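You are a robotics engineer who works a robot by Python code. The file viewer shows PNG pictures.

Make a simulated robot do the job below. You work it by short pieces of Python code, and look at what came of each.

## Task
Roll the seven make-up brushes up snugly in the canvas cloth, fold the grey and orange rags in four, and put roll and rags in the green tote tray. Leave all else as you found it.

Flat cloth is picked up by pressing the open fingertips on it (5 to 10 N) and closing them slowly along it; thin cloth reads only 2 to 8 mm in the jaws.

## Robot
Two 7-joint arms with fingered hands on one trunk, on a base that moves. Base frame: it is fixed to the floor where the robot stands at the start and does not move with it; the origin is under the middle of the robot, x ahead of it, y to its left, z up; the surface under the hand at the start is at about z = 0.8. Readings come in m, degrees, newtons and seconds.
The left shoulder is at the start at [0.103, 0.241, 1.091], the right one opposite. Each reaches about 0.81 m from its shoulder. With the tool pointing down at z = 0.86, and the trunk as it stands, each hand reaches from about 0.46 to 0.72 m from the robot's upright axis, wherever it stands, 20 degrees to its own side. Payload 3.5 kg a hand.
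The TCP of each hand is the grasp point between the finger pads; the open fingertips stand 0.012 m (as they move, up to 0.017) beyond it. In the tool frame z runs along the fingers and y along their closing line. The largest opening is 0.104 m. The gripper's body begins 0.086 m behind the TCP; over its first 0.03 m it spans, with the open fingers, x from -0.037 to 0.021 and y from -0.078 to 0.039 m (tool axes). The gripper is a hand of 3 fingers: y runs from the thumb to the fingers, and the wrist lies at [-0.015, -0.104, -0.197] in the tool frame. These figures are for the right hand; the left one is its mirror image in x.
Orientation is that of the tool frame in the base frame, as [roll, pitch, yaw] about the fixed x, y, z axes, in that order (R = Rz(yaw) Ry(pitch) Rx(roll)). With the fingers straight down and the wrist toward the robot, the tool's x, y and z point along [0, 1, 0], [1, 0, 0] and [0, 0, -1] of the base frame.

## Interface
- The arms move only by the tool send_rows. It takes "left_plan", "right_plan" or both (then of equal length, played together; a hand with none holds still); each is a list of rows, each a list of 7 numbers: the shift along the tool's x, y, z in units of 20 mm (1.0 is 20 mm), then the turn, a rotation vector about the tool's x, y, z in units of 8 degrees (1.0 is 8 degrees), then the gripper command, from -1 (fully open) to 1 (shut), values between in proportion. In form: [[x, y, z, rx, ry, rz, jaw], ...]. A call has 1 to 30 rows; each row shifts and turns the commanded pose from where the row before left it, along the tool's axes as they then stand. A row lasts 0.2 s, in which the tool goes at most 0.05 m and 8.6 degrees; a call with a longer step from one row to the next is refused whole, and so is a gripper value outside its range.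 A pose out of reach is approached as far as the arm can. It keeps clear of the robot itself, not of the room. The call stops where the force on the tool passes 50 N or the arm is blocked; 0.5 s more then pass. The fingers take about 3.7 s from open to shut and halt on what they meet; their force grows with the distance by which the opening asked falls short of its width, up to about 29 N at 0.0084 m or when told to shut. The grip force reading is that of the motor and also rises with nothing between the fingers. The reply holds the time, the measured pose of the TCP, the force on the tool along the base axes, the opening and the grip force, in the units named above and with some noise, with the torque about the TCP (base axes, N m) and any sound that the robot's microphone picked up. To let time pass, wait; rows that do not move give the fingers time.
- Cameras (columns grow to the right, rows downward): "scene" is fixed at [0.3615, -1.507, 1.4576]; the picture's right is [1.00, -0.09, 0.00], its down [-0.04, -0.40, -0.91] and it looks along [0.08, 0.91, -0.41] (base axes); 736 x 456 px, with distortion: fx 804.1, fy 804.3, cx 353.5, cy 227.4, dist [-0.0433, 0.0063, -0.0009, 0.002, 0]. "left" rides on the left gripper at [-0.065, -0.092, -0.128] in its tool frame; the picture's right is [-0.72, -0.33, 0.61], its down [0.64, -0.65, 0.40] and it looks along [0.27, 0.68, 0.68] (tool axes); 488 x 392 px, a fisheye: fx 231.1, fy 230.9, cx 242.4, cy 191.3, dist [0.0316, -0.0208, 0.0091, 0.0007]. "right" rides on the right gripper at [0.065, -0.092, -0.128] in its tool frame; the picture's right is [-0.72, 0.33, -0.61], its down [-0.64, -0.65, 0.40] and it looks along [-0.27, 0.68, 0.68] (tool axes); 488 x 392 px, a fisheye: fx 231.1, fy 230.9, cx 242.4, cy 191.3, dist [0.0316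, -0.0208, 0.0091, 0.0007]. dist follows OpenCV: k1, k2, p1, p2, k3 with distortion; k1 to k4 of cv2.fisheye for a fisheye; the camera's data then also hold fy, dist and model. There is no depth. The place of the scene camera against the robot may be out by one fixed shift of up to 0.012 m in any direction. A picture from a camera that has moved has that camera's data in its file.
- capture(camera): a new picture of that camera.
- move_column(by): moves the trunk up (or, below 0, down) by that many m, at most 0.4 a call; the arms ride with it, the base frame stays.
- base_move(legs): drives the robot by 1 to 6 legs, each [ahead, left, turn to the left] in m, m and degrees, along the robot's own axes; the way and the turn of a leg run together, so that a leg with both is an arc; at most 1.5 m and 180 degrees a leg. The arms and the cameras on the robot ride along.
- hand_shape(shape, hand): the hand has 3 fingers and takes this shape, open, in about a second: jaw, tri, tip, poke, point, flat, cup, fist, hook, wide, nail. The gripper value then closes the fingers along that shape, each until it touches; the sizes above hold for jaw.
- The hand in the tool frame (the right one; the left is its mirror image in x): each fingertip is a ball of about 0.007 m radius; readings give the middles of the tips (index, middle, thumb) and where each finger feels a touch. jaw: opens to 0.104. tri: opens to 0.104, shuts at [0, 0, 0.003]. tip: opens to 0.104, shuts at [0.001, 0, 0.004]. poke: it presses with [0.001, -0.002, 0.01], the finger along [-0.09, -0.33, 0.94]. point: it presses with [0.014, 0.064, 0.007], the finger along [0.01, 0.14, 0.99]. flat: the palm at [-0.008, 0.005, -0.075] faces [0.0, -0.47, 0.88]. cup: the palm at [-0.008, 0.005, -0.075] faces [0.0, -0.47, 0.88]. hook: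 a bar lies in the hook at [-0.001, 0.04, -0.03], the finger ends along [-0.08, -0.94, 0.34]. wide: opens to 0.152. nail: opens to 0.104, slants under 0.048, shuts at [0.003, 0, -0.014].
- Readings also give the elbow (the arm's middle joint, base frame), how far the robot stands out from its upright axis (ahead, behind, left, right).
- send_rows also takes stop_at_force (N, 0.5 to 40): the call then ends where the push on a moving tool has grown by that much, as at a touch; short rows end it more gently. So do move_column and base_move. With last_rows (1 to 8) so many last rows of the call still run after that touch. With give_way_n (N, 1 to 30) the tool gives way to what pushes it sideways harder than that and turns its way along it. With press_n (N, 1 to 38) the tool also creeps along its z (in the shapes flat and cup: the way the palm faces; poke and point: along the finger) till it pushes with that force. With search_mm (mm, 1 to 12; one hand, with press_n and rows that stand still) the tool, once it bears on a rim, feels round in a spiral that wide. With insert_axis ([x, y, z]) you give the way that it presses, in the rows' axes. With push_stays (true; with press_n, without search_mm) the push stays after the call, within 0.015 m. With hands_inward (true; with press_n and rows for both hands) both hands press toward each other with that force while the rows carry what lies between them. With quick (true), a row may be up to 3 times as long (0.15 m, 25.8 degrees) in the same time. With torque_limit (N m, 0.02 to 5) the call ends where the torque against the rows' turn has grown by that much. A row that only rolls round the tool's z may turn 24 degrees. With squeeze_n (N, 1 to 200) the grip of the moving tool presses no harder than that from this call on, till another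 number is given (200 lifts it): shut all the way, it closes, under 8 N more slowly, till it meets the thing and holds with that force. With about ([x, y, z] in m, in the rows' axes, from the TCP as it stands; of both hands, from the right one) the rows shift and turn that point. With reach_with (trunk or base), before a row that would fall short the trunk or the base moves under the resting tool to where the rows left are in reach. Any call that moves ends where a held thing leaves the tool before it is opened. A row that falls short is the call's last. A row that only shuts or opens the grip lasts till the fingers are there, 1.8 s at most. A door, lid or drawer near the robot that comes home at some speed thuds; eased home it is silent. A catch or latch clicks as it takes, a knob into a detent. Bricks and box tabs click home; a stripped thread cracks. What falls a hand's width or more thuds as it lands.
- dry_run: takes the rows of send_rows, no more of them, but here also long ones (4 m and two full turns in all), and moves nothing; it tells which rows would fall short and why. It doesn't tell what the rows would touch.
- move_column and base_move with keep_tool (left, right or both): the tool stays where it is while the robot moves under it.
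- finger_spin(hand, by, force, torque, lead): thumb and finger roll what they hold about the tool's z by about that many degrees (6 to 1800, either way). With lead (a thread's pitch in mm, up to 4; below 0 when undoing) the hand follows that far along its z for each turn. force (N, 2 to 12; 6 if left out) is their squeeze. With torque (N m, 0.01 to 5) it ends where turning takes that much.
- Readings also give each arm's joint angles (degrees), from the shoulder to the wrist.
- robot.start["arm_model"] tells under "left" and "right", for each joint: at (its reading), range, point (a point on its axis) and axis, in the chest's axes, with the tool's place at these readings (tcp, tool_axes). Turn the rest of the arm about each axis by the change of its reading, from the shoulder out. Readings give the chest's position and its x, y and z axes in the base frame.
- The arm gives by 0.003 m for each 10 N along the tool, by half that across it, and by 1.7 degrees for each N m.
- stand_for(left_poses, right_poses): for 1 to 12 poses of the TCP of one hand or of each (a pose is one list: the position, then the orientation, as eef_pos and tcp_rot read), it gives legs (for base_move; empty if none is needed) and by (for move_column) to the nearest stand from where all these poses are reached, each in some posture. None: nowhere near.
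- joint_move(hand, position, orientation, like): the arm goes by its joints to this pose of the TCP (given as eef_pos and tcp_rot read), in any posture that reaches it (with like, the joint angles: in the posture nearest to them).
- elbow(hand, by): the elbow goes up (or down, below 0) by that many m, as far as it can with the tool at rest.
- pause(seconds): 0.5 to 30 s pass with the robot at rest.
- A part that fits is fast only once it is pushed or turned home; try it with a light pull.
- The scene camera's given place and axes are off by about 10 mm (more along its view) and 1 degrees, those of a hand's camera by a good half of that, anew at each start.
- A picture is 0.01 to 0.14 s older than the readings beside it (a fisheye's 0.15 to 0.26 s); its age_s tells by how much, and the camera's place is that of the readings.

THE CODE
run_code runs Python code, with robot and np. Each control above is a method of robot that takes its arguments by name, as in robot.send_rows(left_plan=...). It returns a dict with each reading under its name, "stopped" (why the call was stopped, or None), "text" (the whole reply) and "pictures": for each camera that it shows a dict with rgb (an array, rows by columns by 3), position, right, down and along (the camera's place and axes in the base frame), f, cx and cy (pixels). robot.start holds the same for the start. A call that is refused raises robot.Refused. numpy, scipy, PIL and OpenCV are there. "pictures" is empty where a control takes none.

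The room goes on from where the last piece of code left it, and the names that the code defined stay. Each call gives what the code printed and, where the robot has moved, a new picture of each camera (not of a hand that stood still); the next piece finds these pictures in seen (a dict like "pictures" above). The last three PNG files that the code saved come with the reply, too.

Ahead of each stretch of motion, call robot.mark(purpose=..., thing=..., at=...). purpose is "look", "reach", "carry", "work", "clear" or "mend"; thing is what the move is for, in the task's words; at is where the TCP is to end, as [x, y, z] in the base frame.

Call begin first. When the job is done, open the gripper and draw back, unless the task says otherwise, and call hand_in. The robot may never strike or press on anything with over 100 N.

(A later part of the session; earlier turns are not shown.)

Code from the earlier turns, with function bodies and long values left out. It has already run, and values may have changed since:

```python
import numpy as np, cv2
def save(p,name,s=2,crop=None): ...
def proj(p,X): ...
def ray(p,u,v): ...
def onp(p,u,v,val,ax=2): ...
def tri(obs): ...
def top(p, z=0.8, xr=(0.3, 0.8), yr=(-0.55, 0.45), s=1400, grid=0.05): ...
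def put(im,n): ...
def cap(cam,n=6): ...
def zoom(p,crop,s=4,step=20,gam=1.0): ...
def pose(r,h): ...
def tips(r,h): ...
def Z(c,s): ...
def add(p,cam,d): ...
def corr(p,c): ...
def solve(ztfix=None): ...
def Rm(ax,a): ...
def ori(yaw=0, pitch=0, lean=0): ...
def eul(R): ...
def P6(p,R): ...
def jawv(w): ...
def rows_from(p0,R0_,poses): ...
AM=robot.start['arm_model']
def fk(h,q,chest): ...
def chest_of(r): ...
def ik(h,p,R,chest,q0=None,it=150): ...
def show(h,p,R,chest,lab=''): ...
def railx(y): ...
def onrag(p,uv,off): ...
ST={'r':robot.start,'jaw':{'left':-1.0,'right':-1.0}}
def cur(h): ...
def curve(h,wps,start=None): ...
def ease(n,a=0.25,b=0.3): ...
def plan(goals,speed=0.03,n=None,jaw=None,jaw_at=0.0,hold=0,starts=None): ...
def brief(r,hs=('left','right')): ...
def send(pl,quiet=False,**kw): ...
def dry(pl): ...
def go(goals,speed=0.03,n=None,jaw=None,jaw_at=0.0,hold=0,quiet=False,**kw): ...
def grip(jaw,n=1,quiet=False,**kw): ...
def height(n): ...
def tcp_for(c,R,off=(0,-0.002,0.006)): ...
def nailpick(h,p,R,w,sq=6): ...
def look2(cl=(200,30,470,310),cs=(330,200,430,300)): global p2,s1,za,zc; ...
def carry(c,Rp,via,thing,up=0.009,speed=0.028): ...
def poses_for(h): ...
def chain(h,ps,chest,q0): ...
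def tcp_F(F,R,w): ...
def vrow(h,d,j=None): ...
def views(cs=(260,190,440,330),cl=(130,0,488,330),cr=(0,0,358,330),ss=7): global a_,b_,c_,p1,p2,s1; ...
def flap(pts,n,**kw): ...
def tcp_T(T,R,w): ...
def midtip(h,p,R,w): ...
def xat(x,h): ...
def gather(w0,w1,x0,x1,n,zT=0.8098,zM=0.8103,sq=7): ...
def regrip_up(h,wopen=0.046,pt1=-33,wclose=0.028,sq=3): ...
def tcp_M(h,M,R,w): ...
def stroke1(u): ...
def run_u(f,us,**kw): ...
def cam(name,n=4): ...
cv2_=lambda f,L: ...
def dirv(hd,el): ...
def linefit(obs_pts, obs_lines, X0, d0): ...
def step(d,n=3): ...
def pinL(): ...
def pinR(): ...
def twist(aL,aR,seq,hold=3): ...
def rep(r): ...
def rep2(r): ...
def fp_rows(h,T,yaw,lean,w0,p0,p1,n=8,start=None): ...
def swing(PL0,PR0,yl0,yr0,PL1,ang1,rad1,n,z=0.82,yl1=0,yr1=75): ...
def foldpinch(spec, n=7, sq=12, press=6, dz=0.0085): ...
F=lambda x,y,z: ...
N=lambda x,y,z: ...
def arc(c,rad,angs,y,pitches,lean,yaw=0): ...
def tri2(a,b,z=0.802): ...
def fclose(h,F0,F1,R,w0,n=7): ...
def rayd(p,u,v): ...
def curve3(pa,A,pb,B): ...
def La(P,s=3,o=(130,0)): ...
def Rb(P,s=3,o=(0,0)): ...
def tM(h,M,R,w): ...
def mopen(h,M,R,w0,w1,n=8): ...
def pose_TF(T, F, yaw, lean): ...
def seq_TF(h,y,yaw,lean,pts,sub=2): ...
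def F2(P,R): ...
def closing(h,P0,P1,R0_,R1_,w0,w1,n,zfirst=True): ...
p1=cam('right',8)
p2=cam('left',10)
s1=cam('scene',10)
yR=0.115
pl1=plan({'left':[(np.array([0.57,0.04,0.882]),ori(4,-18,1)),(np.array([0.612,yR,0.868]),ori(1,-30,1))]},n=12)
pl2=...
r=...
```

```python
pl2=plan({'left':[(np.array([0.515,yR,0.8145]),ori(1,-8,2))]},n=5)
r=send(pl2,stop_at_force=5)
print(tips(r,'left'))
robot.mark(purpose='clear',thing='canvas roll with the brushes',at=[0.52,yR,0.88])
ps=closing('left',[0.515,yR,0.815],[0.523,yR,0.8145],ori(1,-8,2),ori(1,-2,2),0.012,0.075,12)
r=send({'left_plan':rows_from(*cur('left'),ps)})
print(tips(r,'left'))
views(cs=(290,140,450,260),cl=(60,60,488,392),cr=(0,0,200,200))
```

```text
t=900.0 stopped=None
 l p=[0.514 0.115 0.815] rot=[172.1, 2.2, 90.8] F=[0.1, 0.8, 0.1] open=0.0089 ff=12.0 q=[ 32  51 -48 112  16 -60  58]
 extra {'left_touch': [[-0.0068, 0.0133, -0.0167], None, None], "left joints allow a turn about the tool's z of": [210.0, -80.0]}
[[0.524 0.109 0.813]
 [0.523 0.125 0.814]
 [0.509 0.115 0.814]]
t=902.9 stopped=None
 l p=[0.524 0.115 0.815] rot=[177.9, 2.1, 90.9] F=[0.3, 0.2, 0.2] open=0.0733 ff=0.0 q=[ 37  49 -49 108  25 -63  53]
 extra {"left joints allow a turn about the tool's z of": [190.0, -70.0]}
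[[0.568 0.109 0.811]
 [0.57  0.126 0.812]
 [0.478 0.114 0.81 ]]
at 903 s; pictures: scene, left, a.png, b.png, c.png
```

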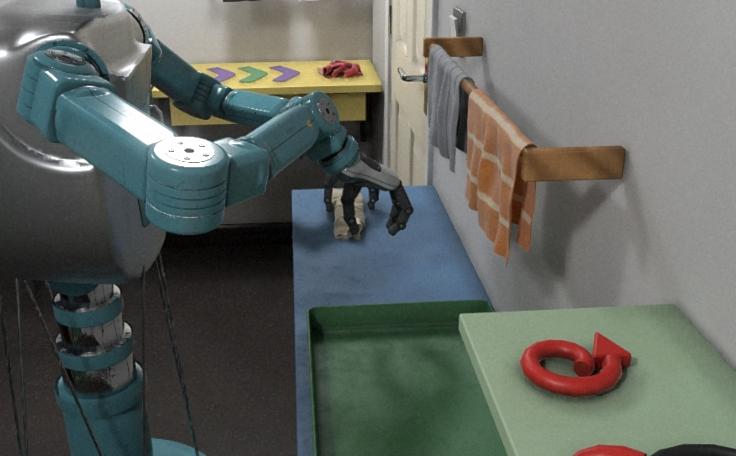

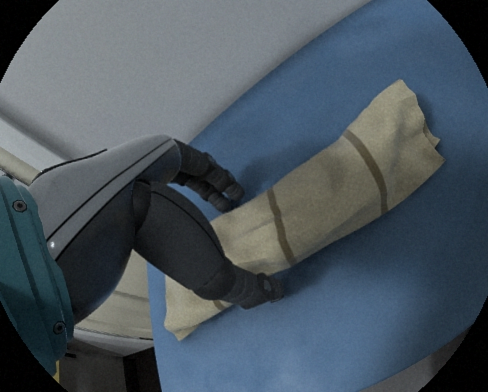

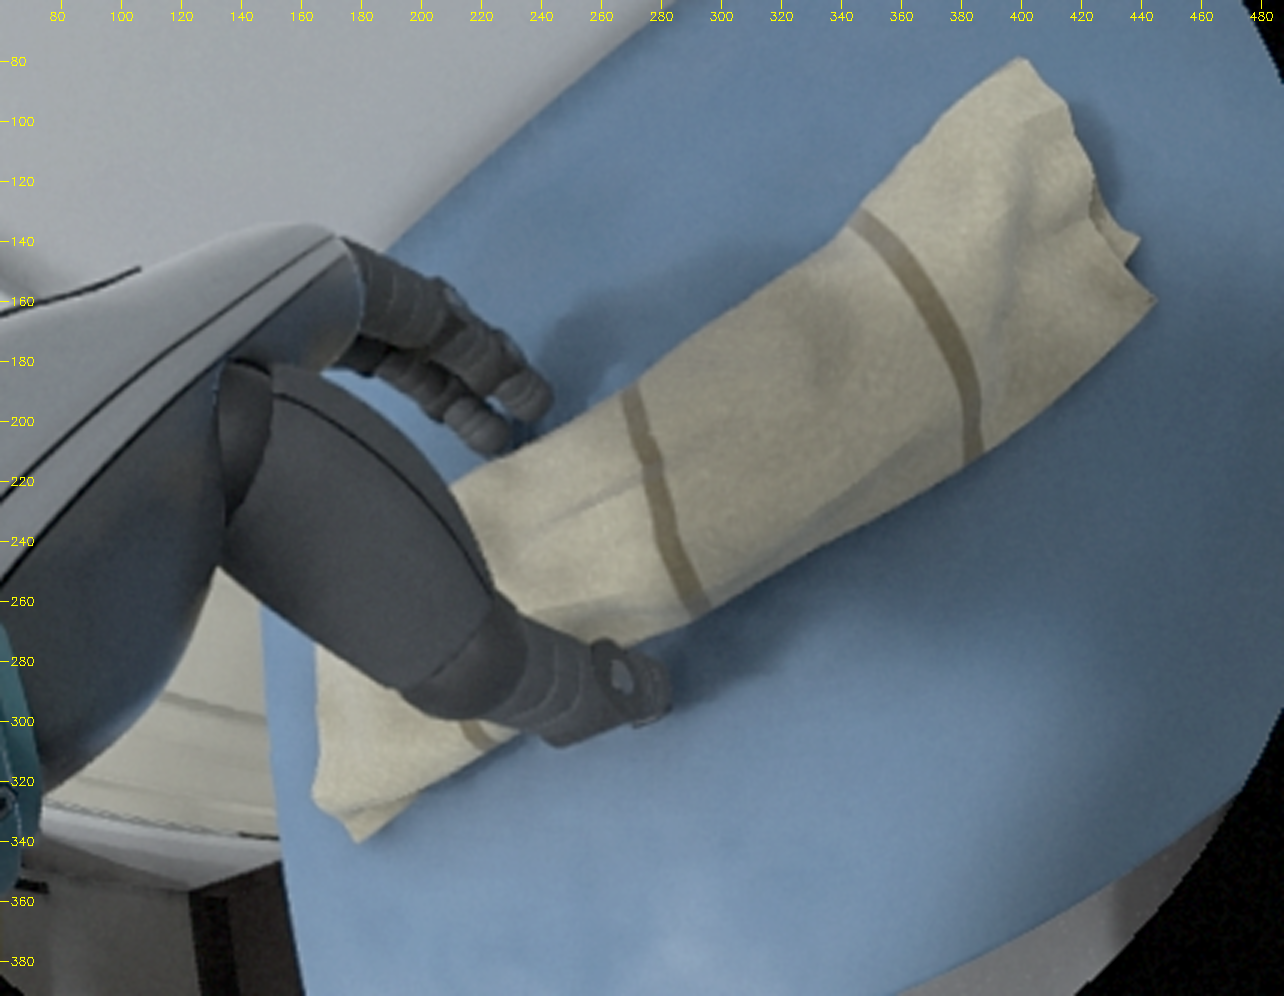

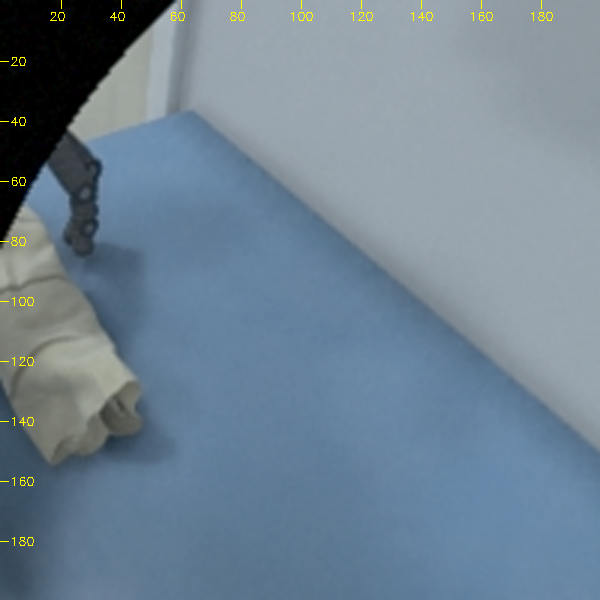

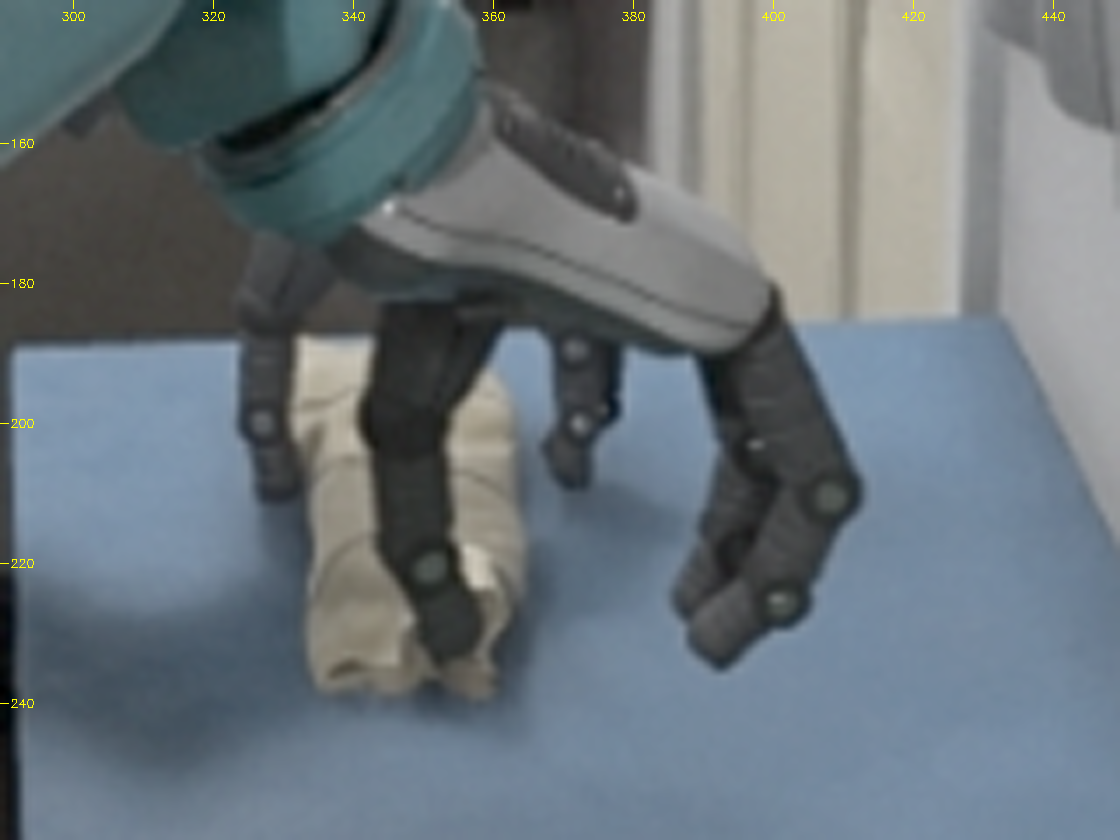

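```python
r=ST['r']
for k in ('robot x, y, heading','stands out','chest position','chest axes','trunk travel left (down, up)','left_elbow','right_elbow'): print(k,r[k])
put(top(p2,0.82,(0.42,0.64),(-0.08,0.28),3000,0.02),'a.png')
```

```text
robot x, y, heading [0.0061, -0.1416, -0.2]
stands out [0.59, 0.24, 0.53, 0.53]
chest position [0.0551, -0.1398, 1.2002]
chest axes [[0.9913, 0.0018, -0.132], [-0.0018, 1.0, 0.0], [0.132, 0.0002, 0.9913]]
trunk travel left (down, up) [-0.294, 0.46]
left_elbow [0.197, 0.313, 1.02]
right_elbow [0.267, -0.607, 1.135]
at 903 s; pictures: a.png
```

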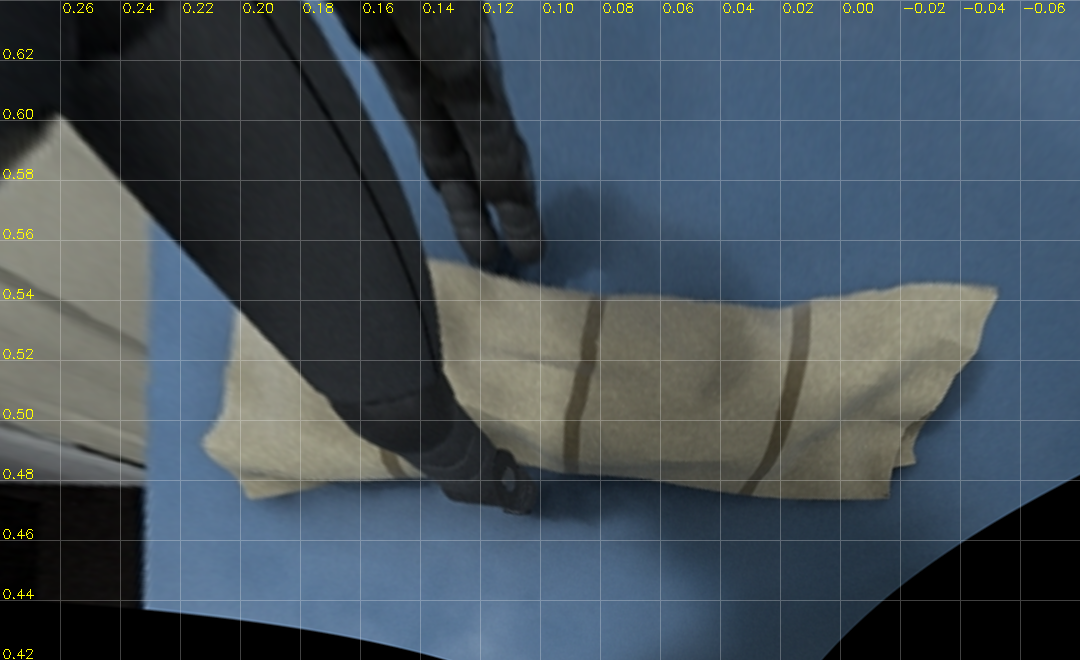

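```python
ch=chest_of(ST['r'])
def chk(name,h,p,R,base,q0,dz=0):
    c=(ch[0]+np.array([base[0]-0.006,base[1]+0.1416,dz]),ch[1])
    q,e,a,pts=ik(h,np.array(p),R,c,q0)
    print(name,h,np.round(q).astype(int),'err %.4f %.1f'%(e,a),'elbow',pts[3],'wrist',pts[5]);return q
for base in ((0.006,-0.305),(0.05,-0.305)):
    print('base',base)
    ql=np.array(ST['r']['left_joint angles']);qr=np.array(ST['r']['right_joint angles'])
    ql=chk('pre','left',(0.555,-0.2,1.27),ori(0,-45,0),base,ql);qr=chk('pre','right',(0.555,-0.41,1.27),ori(0,-45,0),base,qr)
    ql=chk('pin','left',(0.625,-0.2,1.2),ori(0,-45,0),base,ql);qr=chk('pin','right',(0.62,-0.41,1.2),ori(0,-45,0),base,qr)
    ql=chk('mid','left',(0.57,-0.24,1.05),ori(-35,-35,0),base,ql);qr=chk('mid','right',(0.42,-0.39,1.05),ori(-35,-35,0),base,qr)
    ql=chk('st','left',(0.62,-0.35,0.94),ori(-70,-25,0),base,ql);qr=chk('st','right',(0.40,-0.35,0.94),ori(-70,-25,0),base,qr)
    ql=chk('end','left',(0.62,-0.21,0.82),ori(-70,-25,0),base,ql);qr=chk('end','right',(0.40,-0.21,0.82),ori(-70,-25,0),base,qr)
print(robot.start['stands out'])
```

```text
base (0.006, -0.305)
pre left [119  36 -83 124  33 -91  84] err 0.0000 0.0 elbow [0.317 0.091 1.295] wrist [ 0.342 -0.185  1.336]
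pre right [124  37 -89 124  35 -88  88] err 0.0000 0.0 elbow [ 0.307 -0.702  1.312] wrist [ 0.342 -0.425  1.336]
pin left [104  34 -84 114  18 -82  82] err 0.0000 0.0 elbow [0.338 0.083 1.231] wrist [ 0.412 -0.185  1.266]
pin right [106  35 -86 116  19 -82  84] err 0.0000 0.0 elbow [ 0.335 -0.694  1.236] wrist [ 0.407 -0.425  1.266]
mid left [ 83  47 -82 118  22 -40  63] err 0.0000 0.0 elbow [0.295 0.139 1.144] wrist [ 0.416 -0.114  1.152]
mid right [ 138  -13 -123  127   82 -105  164] err 0.0000 0.0 elbow [ 0.306 -0.452  1.371] wrist [ 0.248 -0.288  1.152]
st left [  93   16 -108   62  -22   23  107] err 0.0000 0.0 elbow [ 0.37  -0.007  1.163] wrist [ 0.573 -0.178  1.075]
st right [ 113  -22 -127   90  100 -110  171] err 0.0039 1.5 elbow [ 0.341 -0.409  1.251] wrist [ 0.33  -0.191  1.076]
end left [ 69  25 -84  47 -33  43  88] err 0.0000 0.0 elbow [0.328 0.038 1.065] wrist [ 0.573 -0.038  0.955]
end right [  60  -22 -106   31   34 -114  145] err 0.1940 9.4 elbow [ 0.284 -0.405  1.027] wrist [ 0.416 -0.204  0.884]
base (0.05, -0.305)
pre left [131  37 -92 132  41 -93  95] err 0.0000 0.0 elbow [0.334 0.095 1.341] wrist [ 0.342 -0.185  1.336]
pre right [132  38 -93 132  41 -92  95] err 0.0000 0.0 elbow [ 0.332 -0.705  1.341] wrist [ 0.342 -0.425  1.336]
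pin left [111  36 -91 124  21 -88  90] err 0.0000 0.0 elbow [0.372 0.092 1.259] wrist [ 0.412 -0.185  1.266]
pin right [112  37 -91 125  22 -88  90] err 0.0000 0.0 elbow [ 0.369 -0.703  1.261] wrist [ 0.407 -0.425  1.266]
mid left [ 83  50 -84 128  17 -46  69] err 0.0000 0.0 elbow [0.327 0.152 1.148] wrist [ 0.416 -0.114  1.152]
mid right [ 142  -18 -119  132   90 -104  171] err 0.0006 0.9 elbow [ 0.328 -0.425  1.382] wrist [ 0.248 -0.288  1.152]
st left [ 100   20 -118   79   -3   12   95] err 0.0000 0.0 elbow [0.411 0.016 1.195] wrist [ 0.573 -0.178  1.075]
st right [ 118  -22 -127   97  109 -105  171] err 0.0209 7.5 elbow [ 0.379 -0.409  1.277] wrist [ 0.354 -0.205  1.087]
end left [ 70  35 -91  67 -29  31  89] err 0.0000 0.0 elbow [0.353 0.086 1.075] wrist [ 0.573 -0.038  0.955]
end right [  66  -22 -120   43   59 -114  160] err 0.1777 12.7 elbow [ 0.341 -0.407  1.043] wrist [ 0.427 -0.189  0.89 ]
[0.62, 0.24, 0.5, 0.5]
at 903 s; pictures: none, as the robot has not moved
```

```python
def chest_at(base,dz=0):
    Rz=Rm('z',base[2]);c0=ch[0]-np.array([0.0061,-0.1416,0])
    return (Rz@c0+np.array([base[0],base[1],dz]),Rz@ch[1])
def margin(h,q):
    rg=np.array(AM[h]['range']);return float(np.min(np.minimum(q-rg[:,0],rg[:,1]-q)))
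qL0=np.array([104,34,-84,114,18,-82,82.]);qR0=np.array([106,35,-86,116,19,-82,84.])
y0=-0.19
for base in ((0.006,-0.305,0),(0.06,-0.305,0),(0.03,-0.40,20),(0.06,-0.45,30),(0.08,-0.55,45)):
  for yawL,yawR,pt in ((85,85,0),(70,80,0),(60,75,0),(70,80,-10)):
    c=chest_at(base);out=[]
    for h,x,yw,q in (('left',0.40,yawL,qL0),('right',0.62,yawR,qR0)):
        s=1 if h=='left' else -1
        q,e,a,_=ik(h,np.array([0.5+(-0.06*s),-0.27+0.08*s,1.02]),ori(yw/2,-15,0),c,q,it=60)
        q1,e1,a1,_=ik(h,np.array([x,y0+0.13,0.94]),ori(yw,pt,0),c,q,it=80)
        q2,e2,a2,pts=ik(h,np.array([x,y0,0.815]),ori(yw,pt,0),c,q1,it=80)
        out.append('%s m%.0f/%.0f e%.3f/%.3f %s'%(h[0],margin(h,q1),margin(h,q2),e1,e2,np.round(q2).astype(int)))
    print(base,yawL,yawR,pt,' | '.join(out))
```

```text
(0.006, -0.305, 0) 85 85 0 l m1/1 e0.001/0.008 [  75   13 -100   99   62 -114  171] | r m6/9 e0.118/0.055 [ 74 -14 -79  21 102 -53 -65]
(0.006, -0.305, 0) 70 80 0 l m11/4 e0.000/0.000 [  82   13 -110  105   61 -108  168] | r m6/9 e0.126/0.051 [ 74 -14 -79  20 100 -51 -60]
(0.006, -0.305, 0) 60 75 0 l m10/7 e0.000/0.000 [  82   15 -111  109   54 -108  161] | r m6/8 e0.132/0.045 [ 74 -15 -79  20  98 -49 -55]
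(0.006, -0.305, 0) 70 80 -10 l m2/1 e0.000/0.000 [  83    5 -115  100   63 -114  171] | r m1/2 e0.127/0.042 [ 73 -20 -64   4 104 -52 -82]
(0.06, -0.305, 0) 85 85 0 l m1/1 e0.008/0.034 [  70   14  -99  110   61 -114  171] | r m4/1 e0.135/0.003 [ 76 -22 -72   8  98 -56 -71]
(0.06, -0.305, 0) 70 80 0 l m1/1 e0.001/0.013 [  75   14 -107  114   57 -114  171] | r m1/1 e0.127/0.041 [ 79 -22 -68   3 100 -54 -78]
(0.06, -0.305, 0) 60 75 0 l m1/1 e0.011/0.000 [  79   14 -112  118   55 -113  171] | r m1/1 e0.137/0.792 [ 168  -22  -87    3   91 -114 -171]
(0.06, -0.305, 0) 70 80 -10 l m1/1 e0.012/0.026 [  79    5 -115  109   63 -114  171] | r m1/18 e0.056/0.000 [ 69  -5 -73  38  96 -46 -57]
(0.03, -0.4, 20) 85 85 0 l m16/10 e0.000/0.000 [  84    5 -111   95   61 -105  161] | r m6/24 e0.056/0.000 [ 74   1 -74  32  92 -49 -48]
(0.03, -0.4, 20) 70 80 0 l m17/11 e0.000/0.000 [  82    9 -110  102   51 -104  150] | r m6/27 e0.048/0.000 [ 74   4 -77  39  87 -46 -36]
(0.03, -0.4, 20) 60 75 0 l m19/12 e0.000/0.000 [  81   12 -110  107   44 -103  142] | r m6/29 e0.044/0.000 [ 74   6 -79  44  83 -44 -25]
(0.03, -0.4, 20) 70 80 -10 l m12/6 e0.000/0.000 [  84    1 -117   99   51 -109  156] | r m1/1 e0.023/0.782 [ 169  -22  -67    3  101 -114 -171]
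(0.06, -0.45, 30) 85 85 0 l m18/11 e0.000/0.000 [  83    5 -111   96   56 -104  153] | r m1/1 e0.024/0.786 [ 163  -22  -95    3   78 -112 -171]
(0.06, -0.45, 30) 70 80 0 l m20/13 e0.000/0.000 [  81    9 -110  103   45 -102  141] | r m1/1 e0.017/0.798 [ 169  -22  -83    3   86 -114 -171]
(0.06, -0.45, 30) 60 75 0 l m23/15 e0.000/0.000 [  79   13 -108  107   38 -100  132] | r m11/42 e0.011/0.000 [ 73  19 -84  62  71 -41  -1]
(0.06, -0.45, 30) 70 80 -10 l m14/6 e0.000/0.000 [  82    3 -116  101   43 -109  147] | r m21/47 e0.000/0.000 [ 69  24 -81  66  77 -31 -13]
(0.08, -0.55, 45) 85 85 0 l m24/18 e0.000/0.000 [  80    4 -105   87   44  -97  130] | r m2/1 e0.030/0.804 [ 165  -22  -94    3   79 -110 -171]
(0.08, -0.55, 45) 70 80 0 l m28/21 e0.000/0.000 [  77   10 -102   94   34  -94  117] | r m1/1 e0.023/0.805 [ 169  -22  -82    3   87 -114 -171]
(0.08, -0.55, 45) 60 75 0 l m32/25 e0.000/0.000 [ 74  14 -98  98  29 -90 106] | r m1/1 e0.018/0.799 [ 169  -22  -74    3   93 -114 -171]
(0.08, -0.55, 45) 70 80 -10 l m23/14 e0.000/0.000 [  73    7 -104   95   23 -101  120] | r m28/54 e0.000/0.000 [ 70  31 -84  70  62 -28  11]
at 903 s; pictures: none, as the robot has not moved
```

```python
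y0=-0.19
for base in ((0.006,-0.1416,0),(0.006,-0.24,0),(0.03,-0.24,0),(0.006,-0.28,0)):
  c=chest_at(base)
  qa,ea,_,pa=ik('left',np.array([0.625,-0.2,1.2]),ori(0,-45,0),c,qL0);qb,eb,_,pb=ik('right',np.array([0.62,-0.41,1.2]),ori(0,-45,0),c,qR0)
  print(base,'pinch',np.round(qa).astype(int),margin('left',qa),np.round(qb).astype(int),margin('right',qb),ea,eb)
  for yawL,yawR,ptL,ptR in ((35,55,0,-25),(50,65,0,-25),(50,65,5,-15)):
    out=[]
    for h,x,yw,pt,q in (('left',0.40,yawL,ptL,qa),('right',0.62,yawR,ptR,qb)):
        s=1 if h=='left' else -1
        q,e,a,_=ik(h,np.array([0.52+(-0.07*s),-0.2+0.08*s,1.05]),ori(yw/2,pt/2-12,0),c,q,it=60)
        q1,e1,a1,_=ik(h,np.array([x,y0+0.125,0.935]),ori(yw,pt,0),c,q,it=80)
        q2,e2,a2,pts=ik(h,np.array([x,y0,0.815]),ori(yw,pt,0),c,q1,it=80)
        out.append('%s m%.0f/%.0f e%.3f/%.3f %s'%(h[0],margin(h,q1),margin(h,q2),e1,e2,np.round(q2).astype(int)))
    print('   ',yawL,yawR,ptL,ptR,' | '.join(out))
```

```text
(0.006, -0.1416, 0) pinch [108   4 -89  91  18 -88  88] 26.67229480450972 [ 97  64 -76 120  24 -60  71] 24.221792997648663 2.237726045655905e-16 1.2412670766236366e-16
    35 55 0 -25 l m18/11 e0.000/0.000 [  79   -9 -109   90   47 -104  141] | r m39/48 e0.000/0.000 [ 57  25 -67  65 100 -24 -51]
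    50 65 0 -25 l m11/9 e0.000/0.000 [  79  -13 -109   82   56 -106  151] | r m37/41 e0.000/0.000 [ 55  18 -51  54 103 -43 -71]
    50 65 5 -15 l m15/12 e0.000/0.000 [  80  -10 -107   85   57 -103  150] | r m32/42 e0.000/0.000 [ 62  19 -64  54  97 -42 -56]
(0.006, -0.24, 0) pinch [106  22 -86 107  17 -86  85] 28.84492596652376 [100  47 -79 119  19 -75  77] 24.525492774766647 2.7194799110210365e-16 3.554447978966673e-16
    35 55 0 -25 l m7/11 e0.000/0.000 [  81    9 -111  110   43 -104  143] | r m21/32 e0.000/0.000 [  81   11 -115   58   52    6   36]
    50 65 0 -25 l m12/9 e0.000/0.000 [  82    4 -112  103   54 -106  155] | r m18/29 e0.000/0.000 [ 59   6 -58  46 100 -35 -66]
    50 65 5 -15 l m13/12 e0.000/0.000 [  81    8 -109  105   54 -103  152] | r m11/28 e0.000/0.000 [ 66   5 -69  44  94 -37 -51]
(0.03, -0.24, 0) pinch [110  23 -90 112  20 -89  90] 25.54502725169837 [102  49 -81 125  20 -79  79] 18.980520476408685 1.2412670766236366e-16 1.2412670766236366e-16
    35 55 0 -25 l m2/9 e0.000/0.000 [  81    8 -113  113   44 -106  148] | r m25/40 e0.000/0.000 [  74   17 -101   67   52   -3   23]
    50 65 0 -25 l m8/7 e0.000/0.000 [  82    4 -113  107   55 -108  160] | r m17/36 e0.000/0.000 [  78   13 -109   58   -1   14   79]
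    50 65 5 -15 l m8/10 e0.000/0.000 [  81    8 -109  109   54 -105  157] | r m17/34 e0.000/0.000 [ 66  11 -75  56  90 -33 -39]
(0.006, -0.28, 0) pinch [104  29 -84 112  17 -84  83] 31.095594294931402 [102  40 -82 117  18 -80  80] 26.605093826381577 1.1443916996305594e-16 3.554447978966673e-16
    35 55 0 -25 l m4/10 e0.000/0.000 [  79   17 -111  116   39 -105  140] | r m12/27 e0.000/0.000 [  80    4 -116   52   53    5   37]
    50 65 0 -25 l m8/8 e0.000/0.000 [  82   12 -111  110   50 -107  154] | r m7/23 e0.000/0.000 [ 61   0 -59  39 101 -33 -68]
    50 65 5 -15 l m9/11 e0.000/0.000 [  80   16 -108  111   50 -104  151] | r m2/20 e0.025/0.000 [ 68  -3 -69  34  96 -36 -53]
at 903 s; pictures: none, as the robot has not moved
```

```python
Rr=ori(-1.4,-45,0)
pl=plan({'left':[(np.array([0.524,0.112,0.875]),ori(1,-4,1)),(np.array([0.515,0.02,1.02]),ori(0,-18,0)),(np.array([0.53,-0.14,1.21]),ori(0,-38,0)),(np.array([0.565,-0.20,1.26]),Rr)],
         'right':[(np.array([0.515,-0.38,1.1]),ori(2,-25,-3)),(np.array([0.53,-0.405,1.22]),ori(0,-40,0)),(np.array([0.56,-0.41,1.26]),Rr)]},speed=0.038,jaw={'left':jawv(0.04),'right':jawv(0.04)},jaw_at=0.25,hold=1)
t=dry(pl)
if 'every row is in reach' in t:
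    robot.mark(purpose='reach',thing='grey rag',at=[0.62,-0.41,1.205])
    r=send(pl)
    p2=cam('left');p1=cam('right');s1=cam('scene')
    put(zoom(p2,(0,0,488,392),3,gam=0.7),'a.png');put(zoom(p1,(0,0,488,392),3,gam=0.7),'b.png');put(zoom(s1,(340,0,560,280),4,gam=0.8),'c.png')
```

```text
21 rows: every row is in reach
left fingertips at the last pose, as now bent (base frame): [[0.599, -0.208, 1.287], [0.6, -0.191, 1.288], [0.535, -0.2, 1.225]]
right fingertips at the last pose, as now bent (base frame): [[0.583, -0.405, 1.278], [0.583, -0.422, 1.278], [0.541, -0.411, 1.237]]
t=907.4 stopped=None
 l p=[ 0.565 -0.202  1.259] rot=[135.0, -0.1, 88.8] F=[1.3, 2.5, 1.7] open=0.0400 ff=0.0 q=[ 101    1  -69  100   12 -102   71]
 r p=[ 0.56  -0.411  1.26 ] rot=[135.3, 0.2, 88.5] F=[0.4, 0.2, 2.9] open=0.0403 ff=0.1 q=[ 98  66 -62 129  36 -74  64]
 extra {"left joints allow a turn about the tool's z of": [160.0, -20.0], "right joints allow a turn about the tool's z of": [100.0, -220.0]}
at 907 s; pictures: scene, right, left, a.png, b.png, c.png
```

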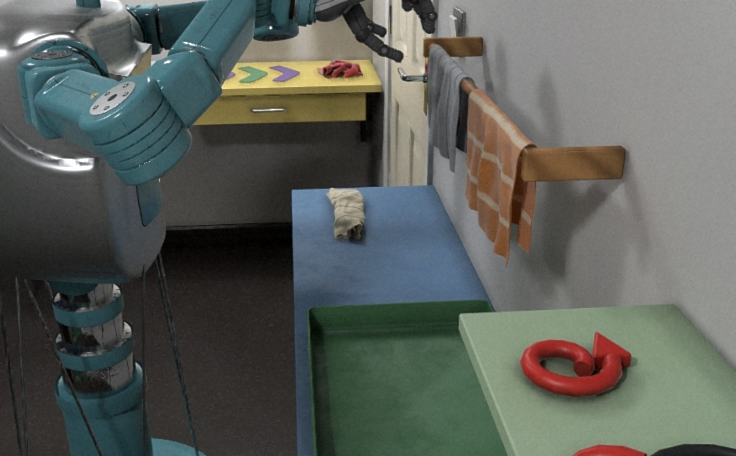

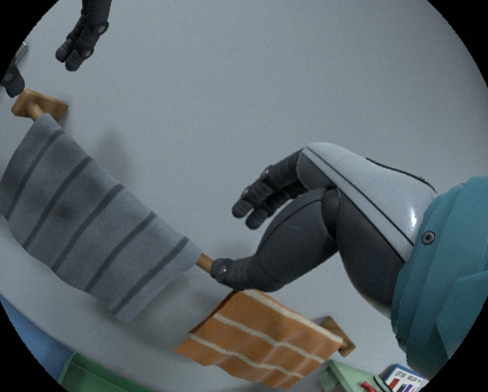

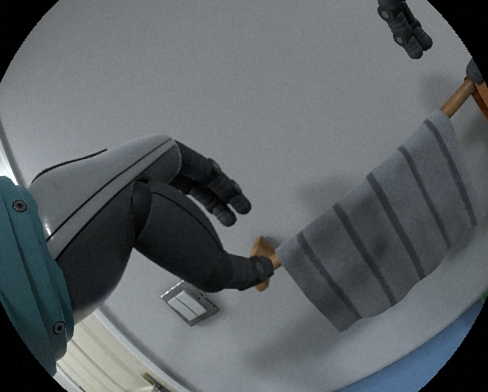

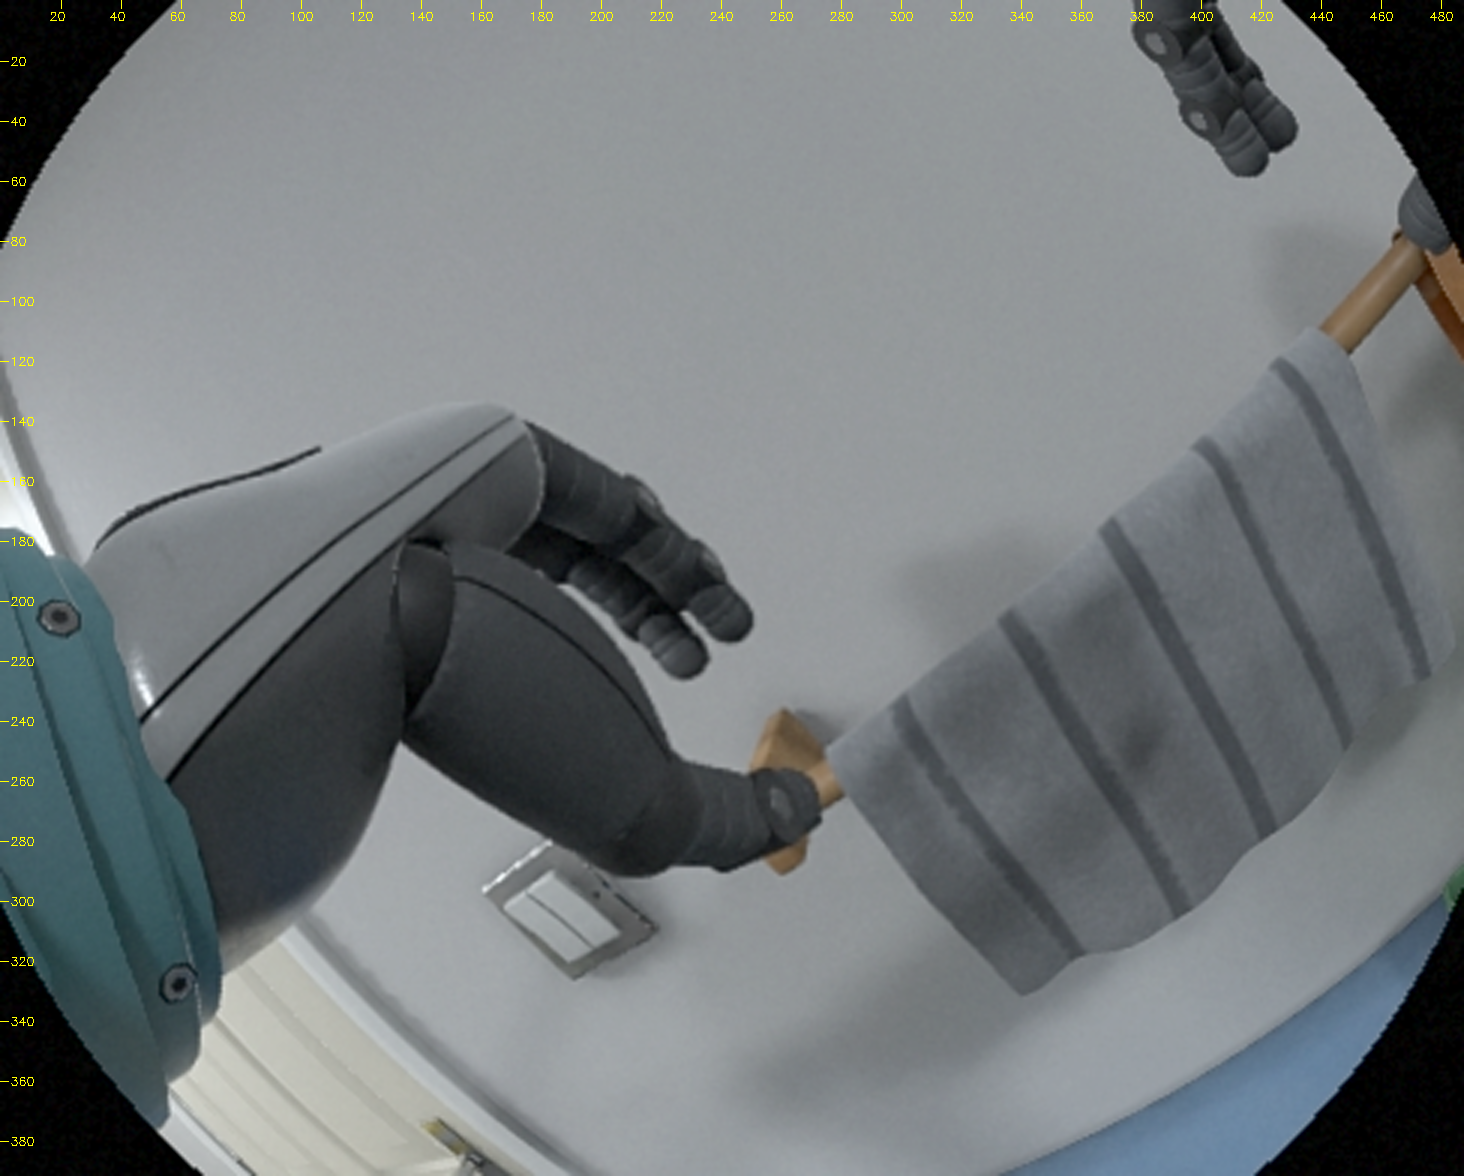

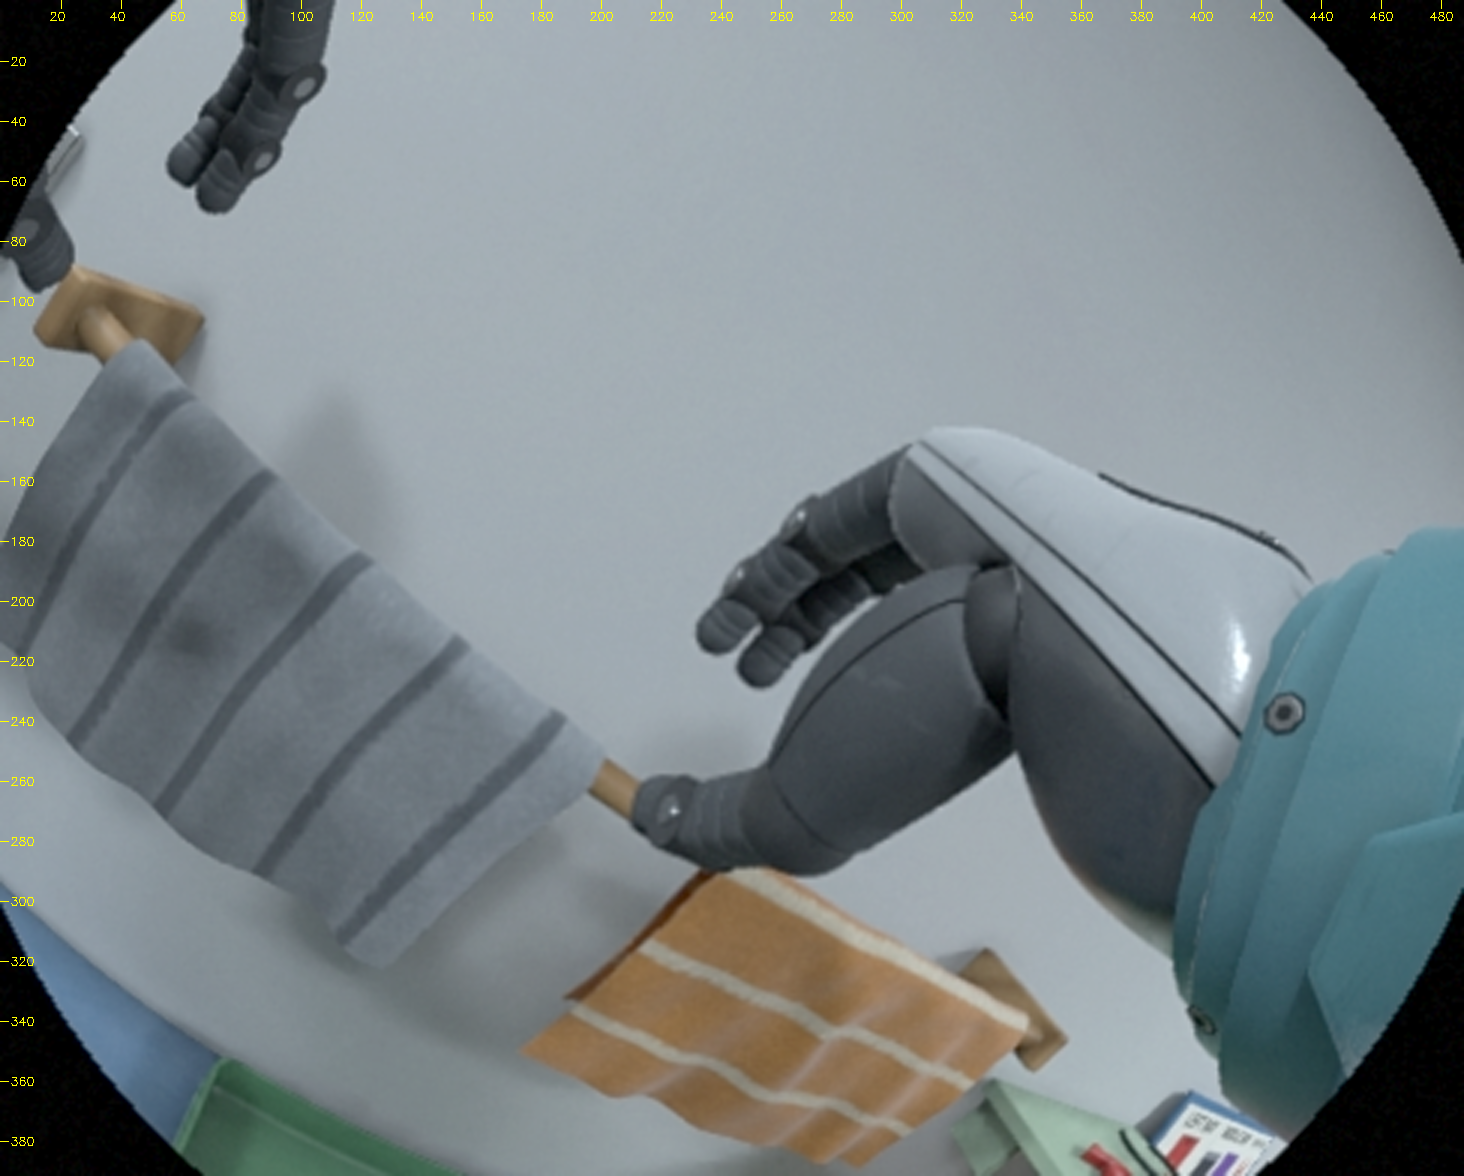

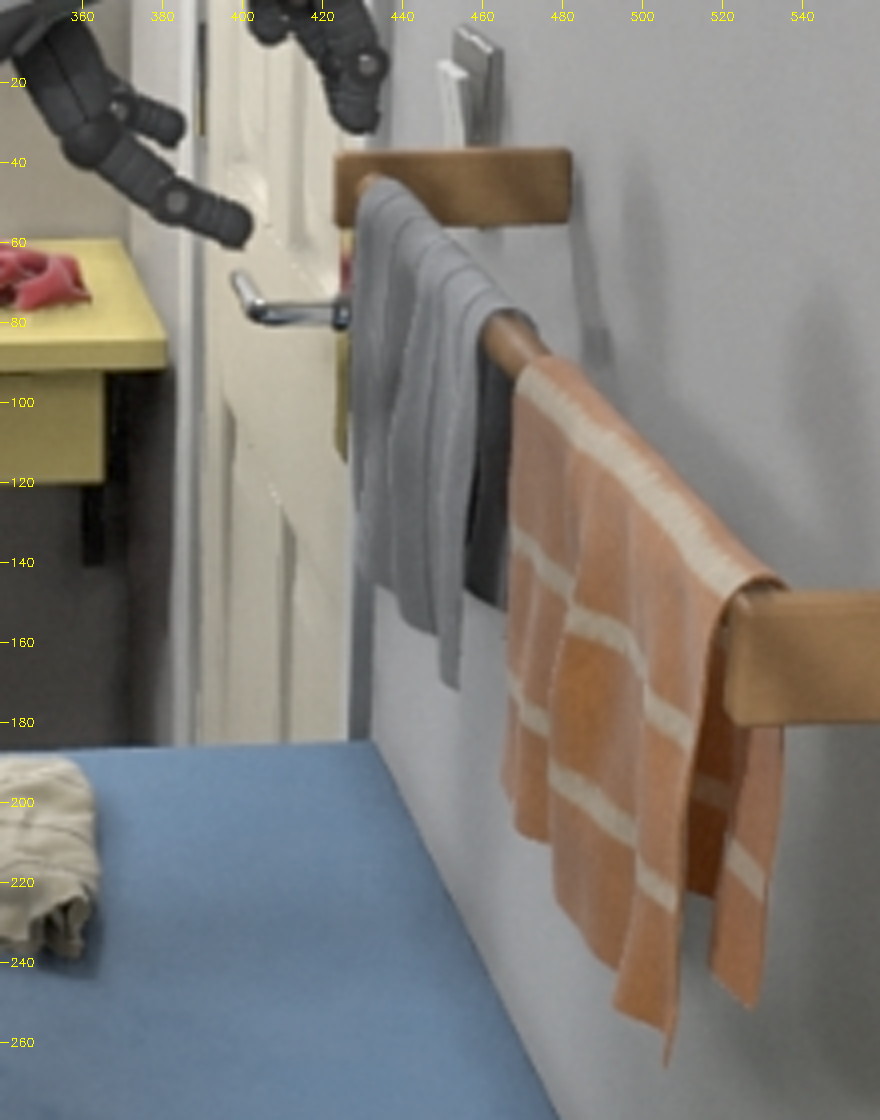

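```python
L3=lambda u,v:(p2,u/3-0.5,v/3-0.5);R3=lambda u,v:(p1,u/3-0.5,v/3-0.5);S4=lambda u,v:(s1,340+u/4-0.5,v/4-0.5)
for nm,obs in (('top left',[L3(826,749),R3(143,339)]),('st1',[L3(899,697),R3(187,395)]),('st2',[L3(1007,612),R3(270,476)]),('st3',[L3(1107,524),R3(365,558)]),('st4',[L3(1203,441),R3(462,640)]),('st5',[L3(1278,362),R3(560,714)]),('top right',[L3(1316,328),R3(606,750)]),
   ('rail axis at R edge',[L3(1334,341),R3(598,775)]),('rail axis at L edge',[L3(836,783),R3(118,352)]),
   ('b2',[L3(1183,914),R3(77,745)]),('b3',[L3(1266,835),R3(160,810)]),('b4',[L3(1345,745),R3(260,877)]),('b5',[L3(1421,678),R3(343,940)]),('bR',[R3(378,967),S4(459,690)]),('bL',[L3(1024,995),S4(362,560)]),
   ('orange FL corner',[R3(522,1050),S4(503,770)]),('orange FR corner',[R3(858,1167),S4(667,1066)]),('orange mid stripe L',[R3(730,875),S4(522,375)]),('orange mid stripe R',[R3(1026,1022),S4(737,592)])):
    X,e=tri(obs);print(nm,X,np.round(np.array(e).ravel(),1))
put(zoom(s1,(440,60,500,190),8,gam=0.6,step=10),'c.png')
```

```text
top left [ 0.633 -0.19   1.217] [ 0.6  1.   0.8 -0.7]
st1 [ 0.629 -0.222  1.216] [ 1.2  1.6  1.3 -1.4]
st2 [ 0.627 -0.268  1.216] [ 1.2  1.5  1.2 -1.4]
st3 [ 0.63  -0.312  1.216] [ 1.1  1.3  1.  -1.2]
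st4 [ 0.627 -0.355  1.215] [ 0.6  0.8  0.7 -0.7]
st5 [ 0.628 -0.399  1.216] [ 0.7  0.9  0.7 -0.8]
top right [ 0.626 -0.42   1.215] [ 0.4  0.6  0.5 -0.5]
rail axis at R edge [ 0.626 -0.424  1.206] [ 0.9  1.1  0.9 -1. ]
rail axis at L edge [ 0.63  -0.185  1.207] [ 0.   0.3  0.2 -0. ]
b2 [ 0.625 -0.253  1.069] [ 0.2  0.7  0.6 -0.4]
b3 [ 0.627 -0.298  1.072] [ 0.5  1.2  0.9 -0.8]
b4 [ 0.635 -0.347  1.071] [ 1.   1.6  1.1 -1.4]
b5 [ 0.63  -0.391  1.07 ] [ 0.7  1.2  0.8 -1. ]
bR [ 0.628 -0.409  1.068] [ 0.  -0.2 -0.1  0.1]
bL [ 0.644 -0.176  1.052] [ 3.5  5.   3.4 -3.9]
orange FL corner [ 0.625 -0.487  1.065] [ 0.1 -0.5 -0.3  0.3]
orange FR corner [ 0.615 -0.725  1.069] [ 0.  -0.2 -0.2  0.2]
orange mid stripe L [ 0.623 -0.493  1.203] [ 0.7 -1.7 -0.7  1.6]
orange mid stripe R [ 0.621 -0.734  1.208] [-0.1  0.2  0.2 -0.3]
at 907 s; pictures: c.png
```

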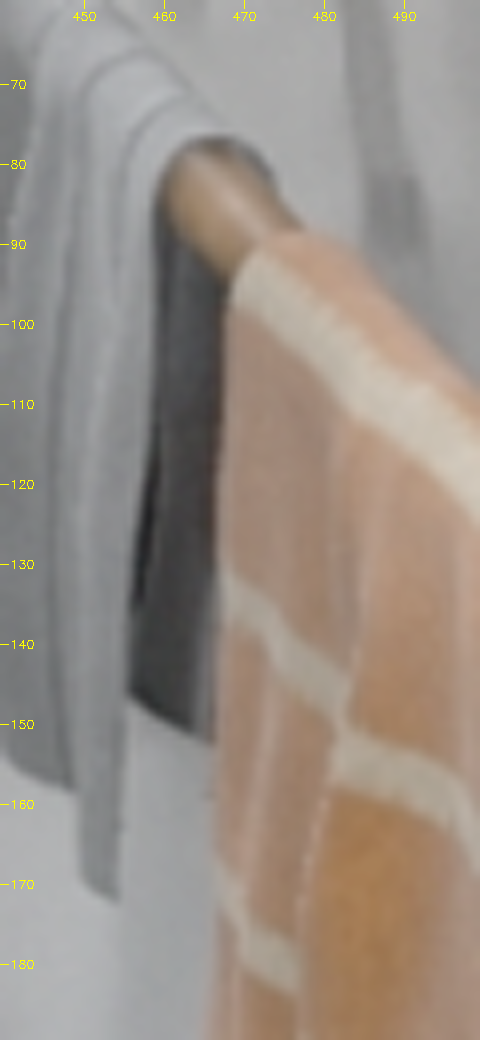

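```python
Rp=ori(-1.4,-55,0);nrm=-Rp[:,2]
AL=np.array([railx(-0.203),-0.203,1.204]);AR=np.array([railx(-0.405),-0.405,1.204])
GL=AL+nrm*0.004;GR=AR+nrm*0.004
pl=plan({'left':[(GL+nrm*0.03,Rp),(GL,Rp)],'right':[(GR+nrm*0.03,Rp),(GR,Rp)]},n=9,hold=1)
t=dry(pl)
if 'every row is in reach' in t:
    r=send(pl,stop_at_force=6)
    for h in ('left','right'): print(h,tips(r,h))
    views(cs=(380,10,500,130),cl=(130,60,400,330),cr=(90,60,360,330),ss=8)
```

```text
10 rows: every row is in reach
left fingertips at the last pose, as now bent (base frame): [[0.648, -0.209, 1.226], [0.649, -0.192, 1.226], [0.616, -0.202, 1.181]]
right fingertips at the last pose, as now bent (base frame): [[0.643, -0.4, 1.226], [0.643, -0.417, 1.226], [0.611, -0.405, 1.181]]
t=911.5 stopped=None
 l p=[ 0.63  -0.203  1.206] rot=[125.1, 0.0, 88.6] F=[1.5, 2.5, 2.0] open=0.0400 ff=0.0 q=[ 95   4 -80  94  -4 -88  80]
 r p=[ 0.625 -0.405  1.206] rot=[124.7, -0.2, 88.5] F=[0.3, -1.2, 3.7] open=0.0403 ff=0.0 q=[ 85  62 -68 122   5 -61  77]
 extra {"left joints allow a turn about the tool's z of": [80.0, -70.0], "right joints allow a turn about the tool's z of": [70.0, -50.0]}
left [[ 0.649 -0.209  1.226]
 [ 0.649 -0.193  1.225]
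 [ 0.616 -0.203  1.18 ]]
right [[ 0.643 -0.399  1.226]
 [ 0.643 -0.416  1.225]
 [ 0.611 -0.405  1.182]]
at 912 s; pictures: scene, right, left, a.png, b.png, c.png
```

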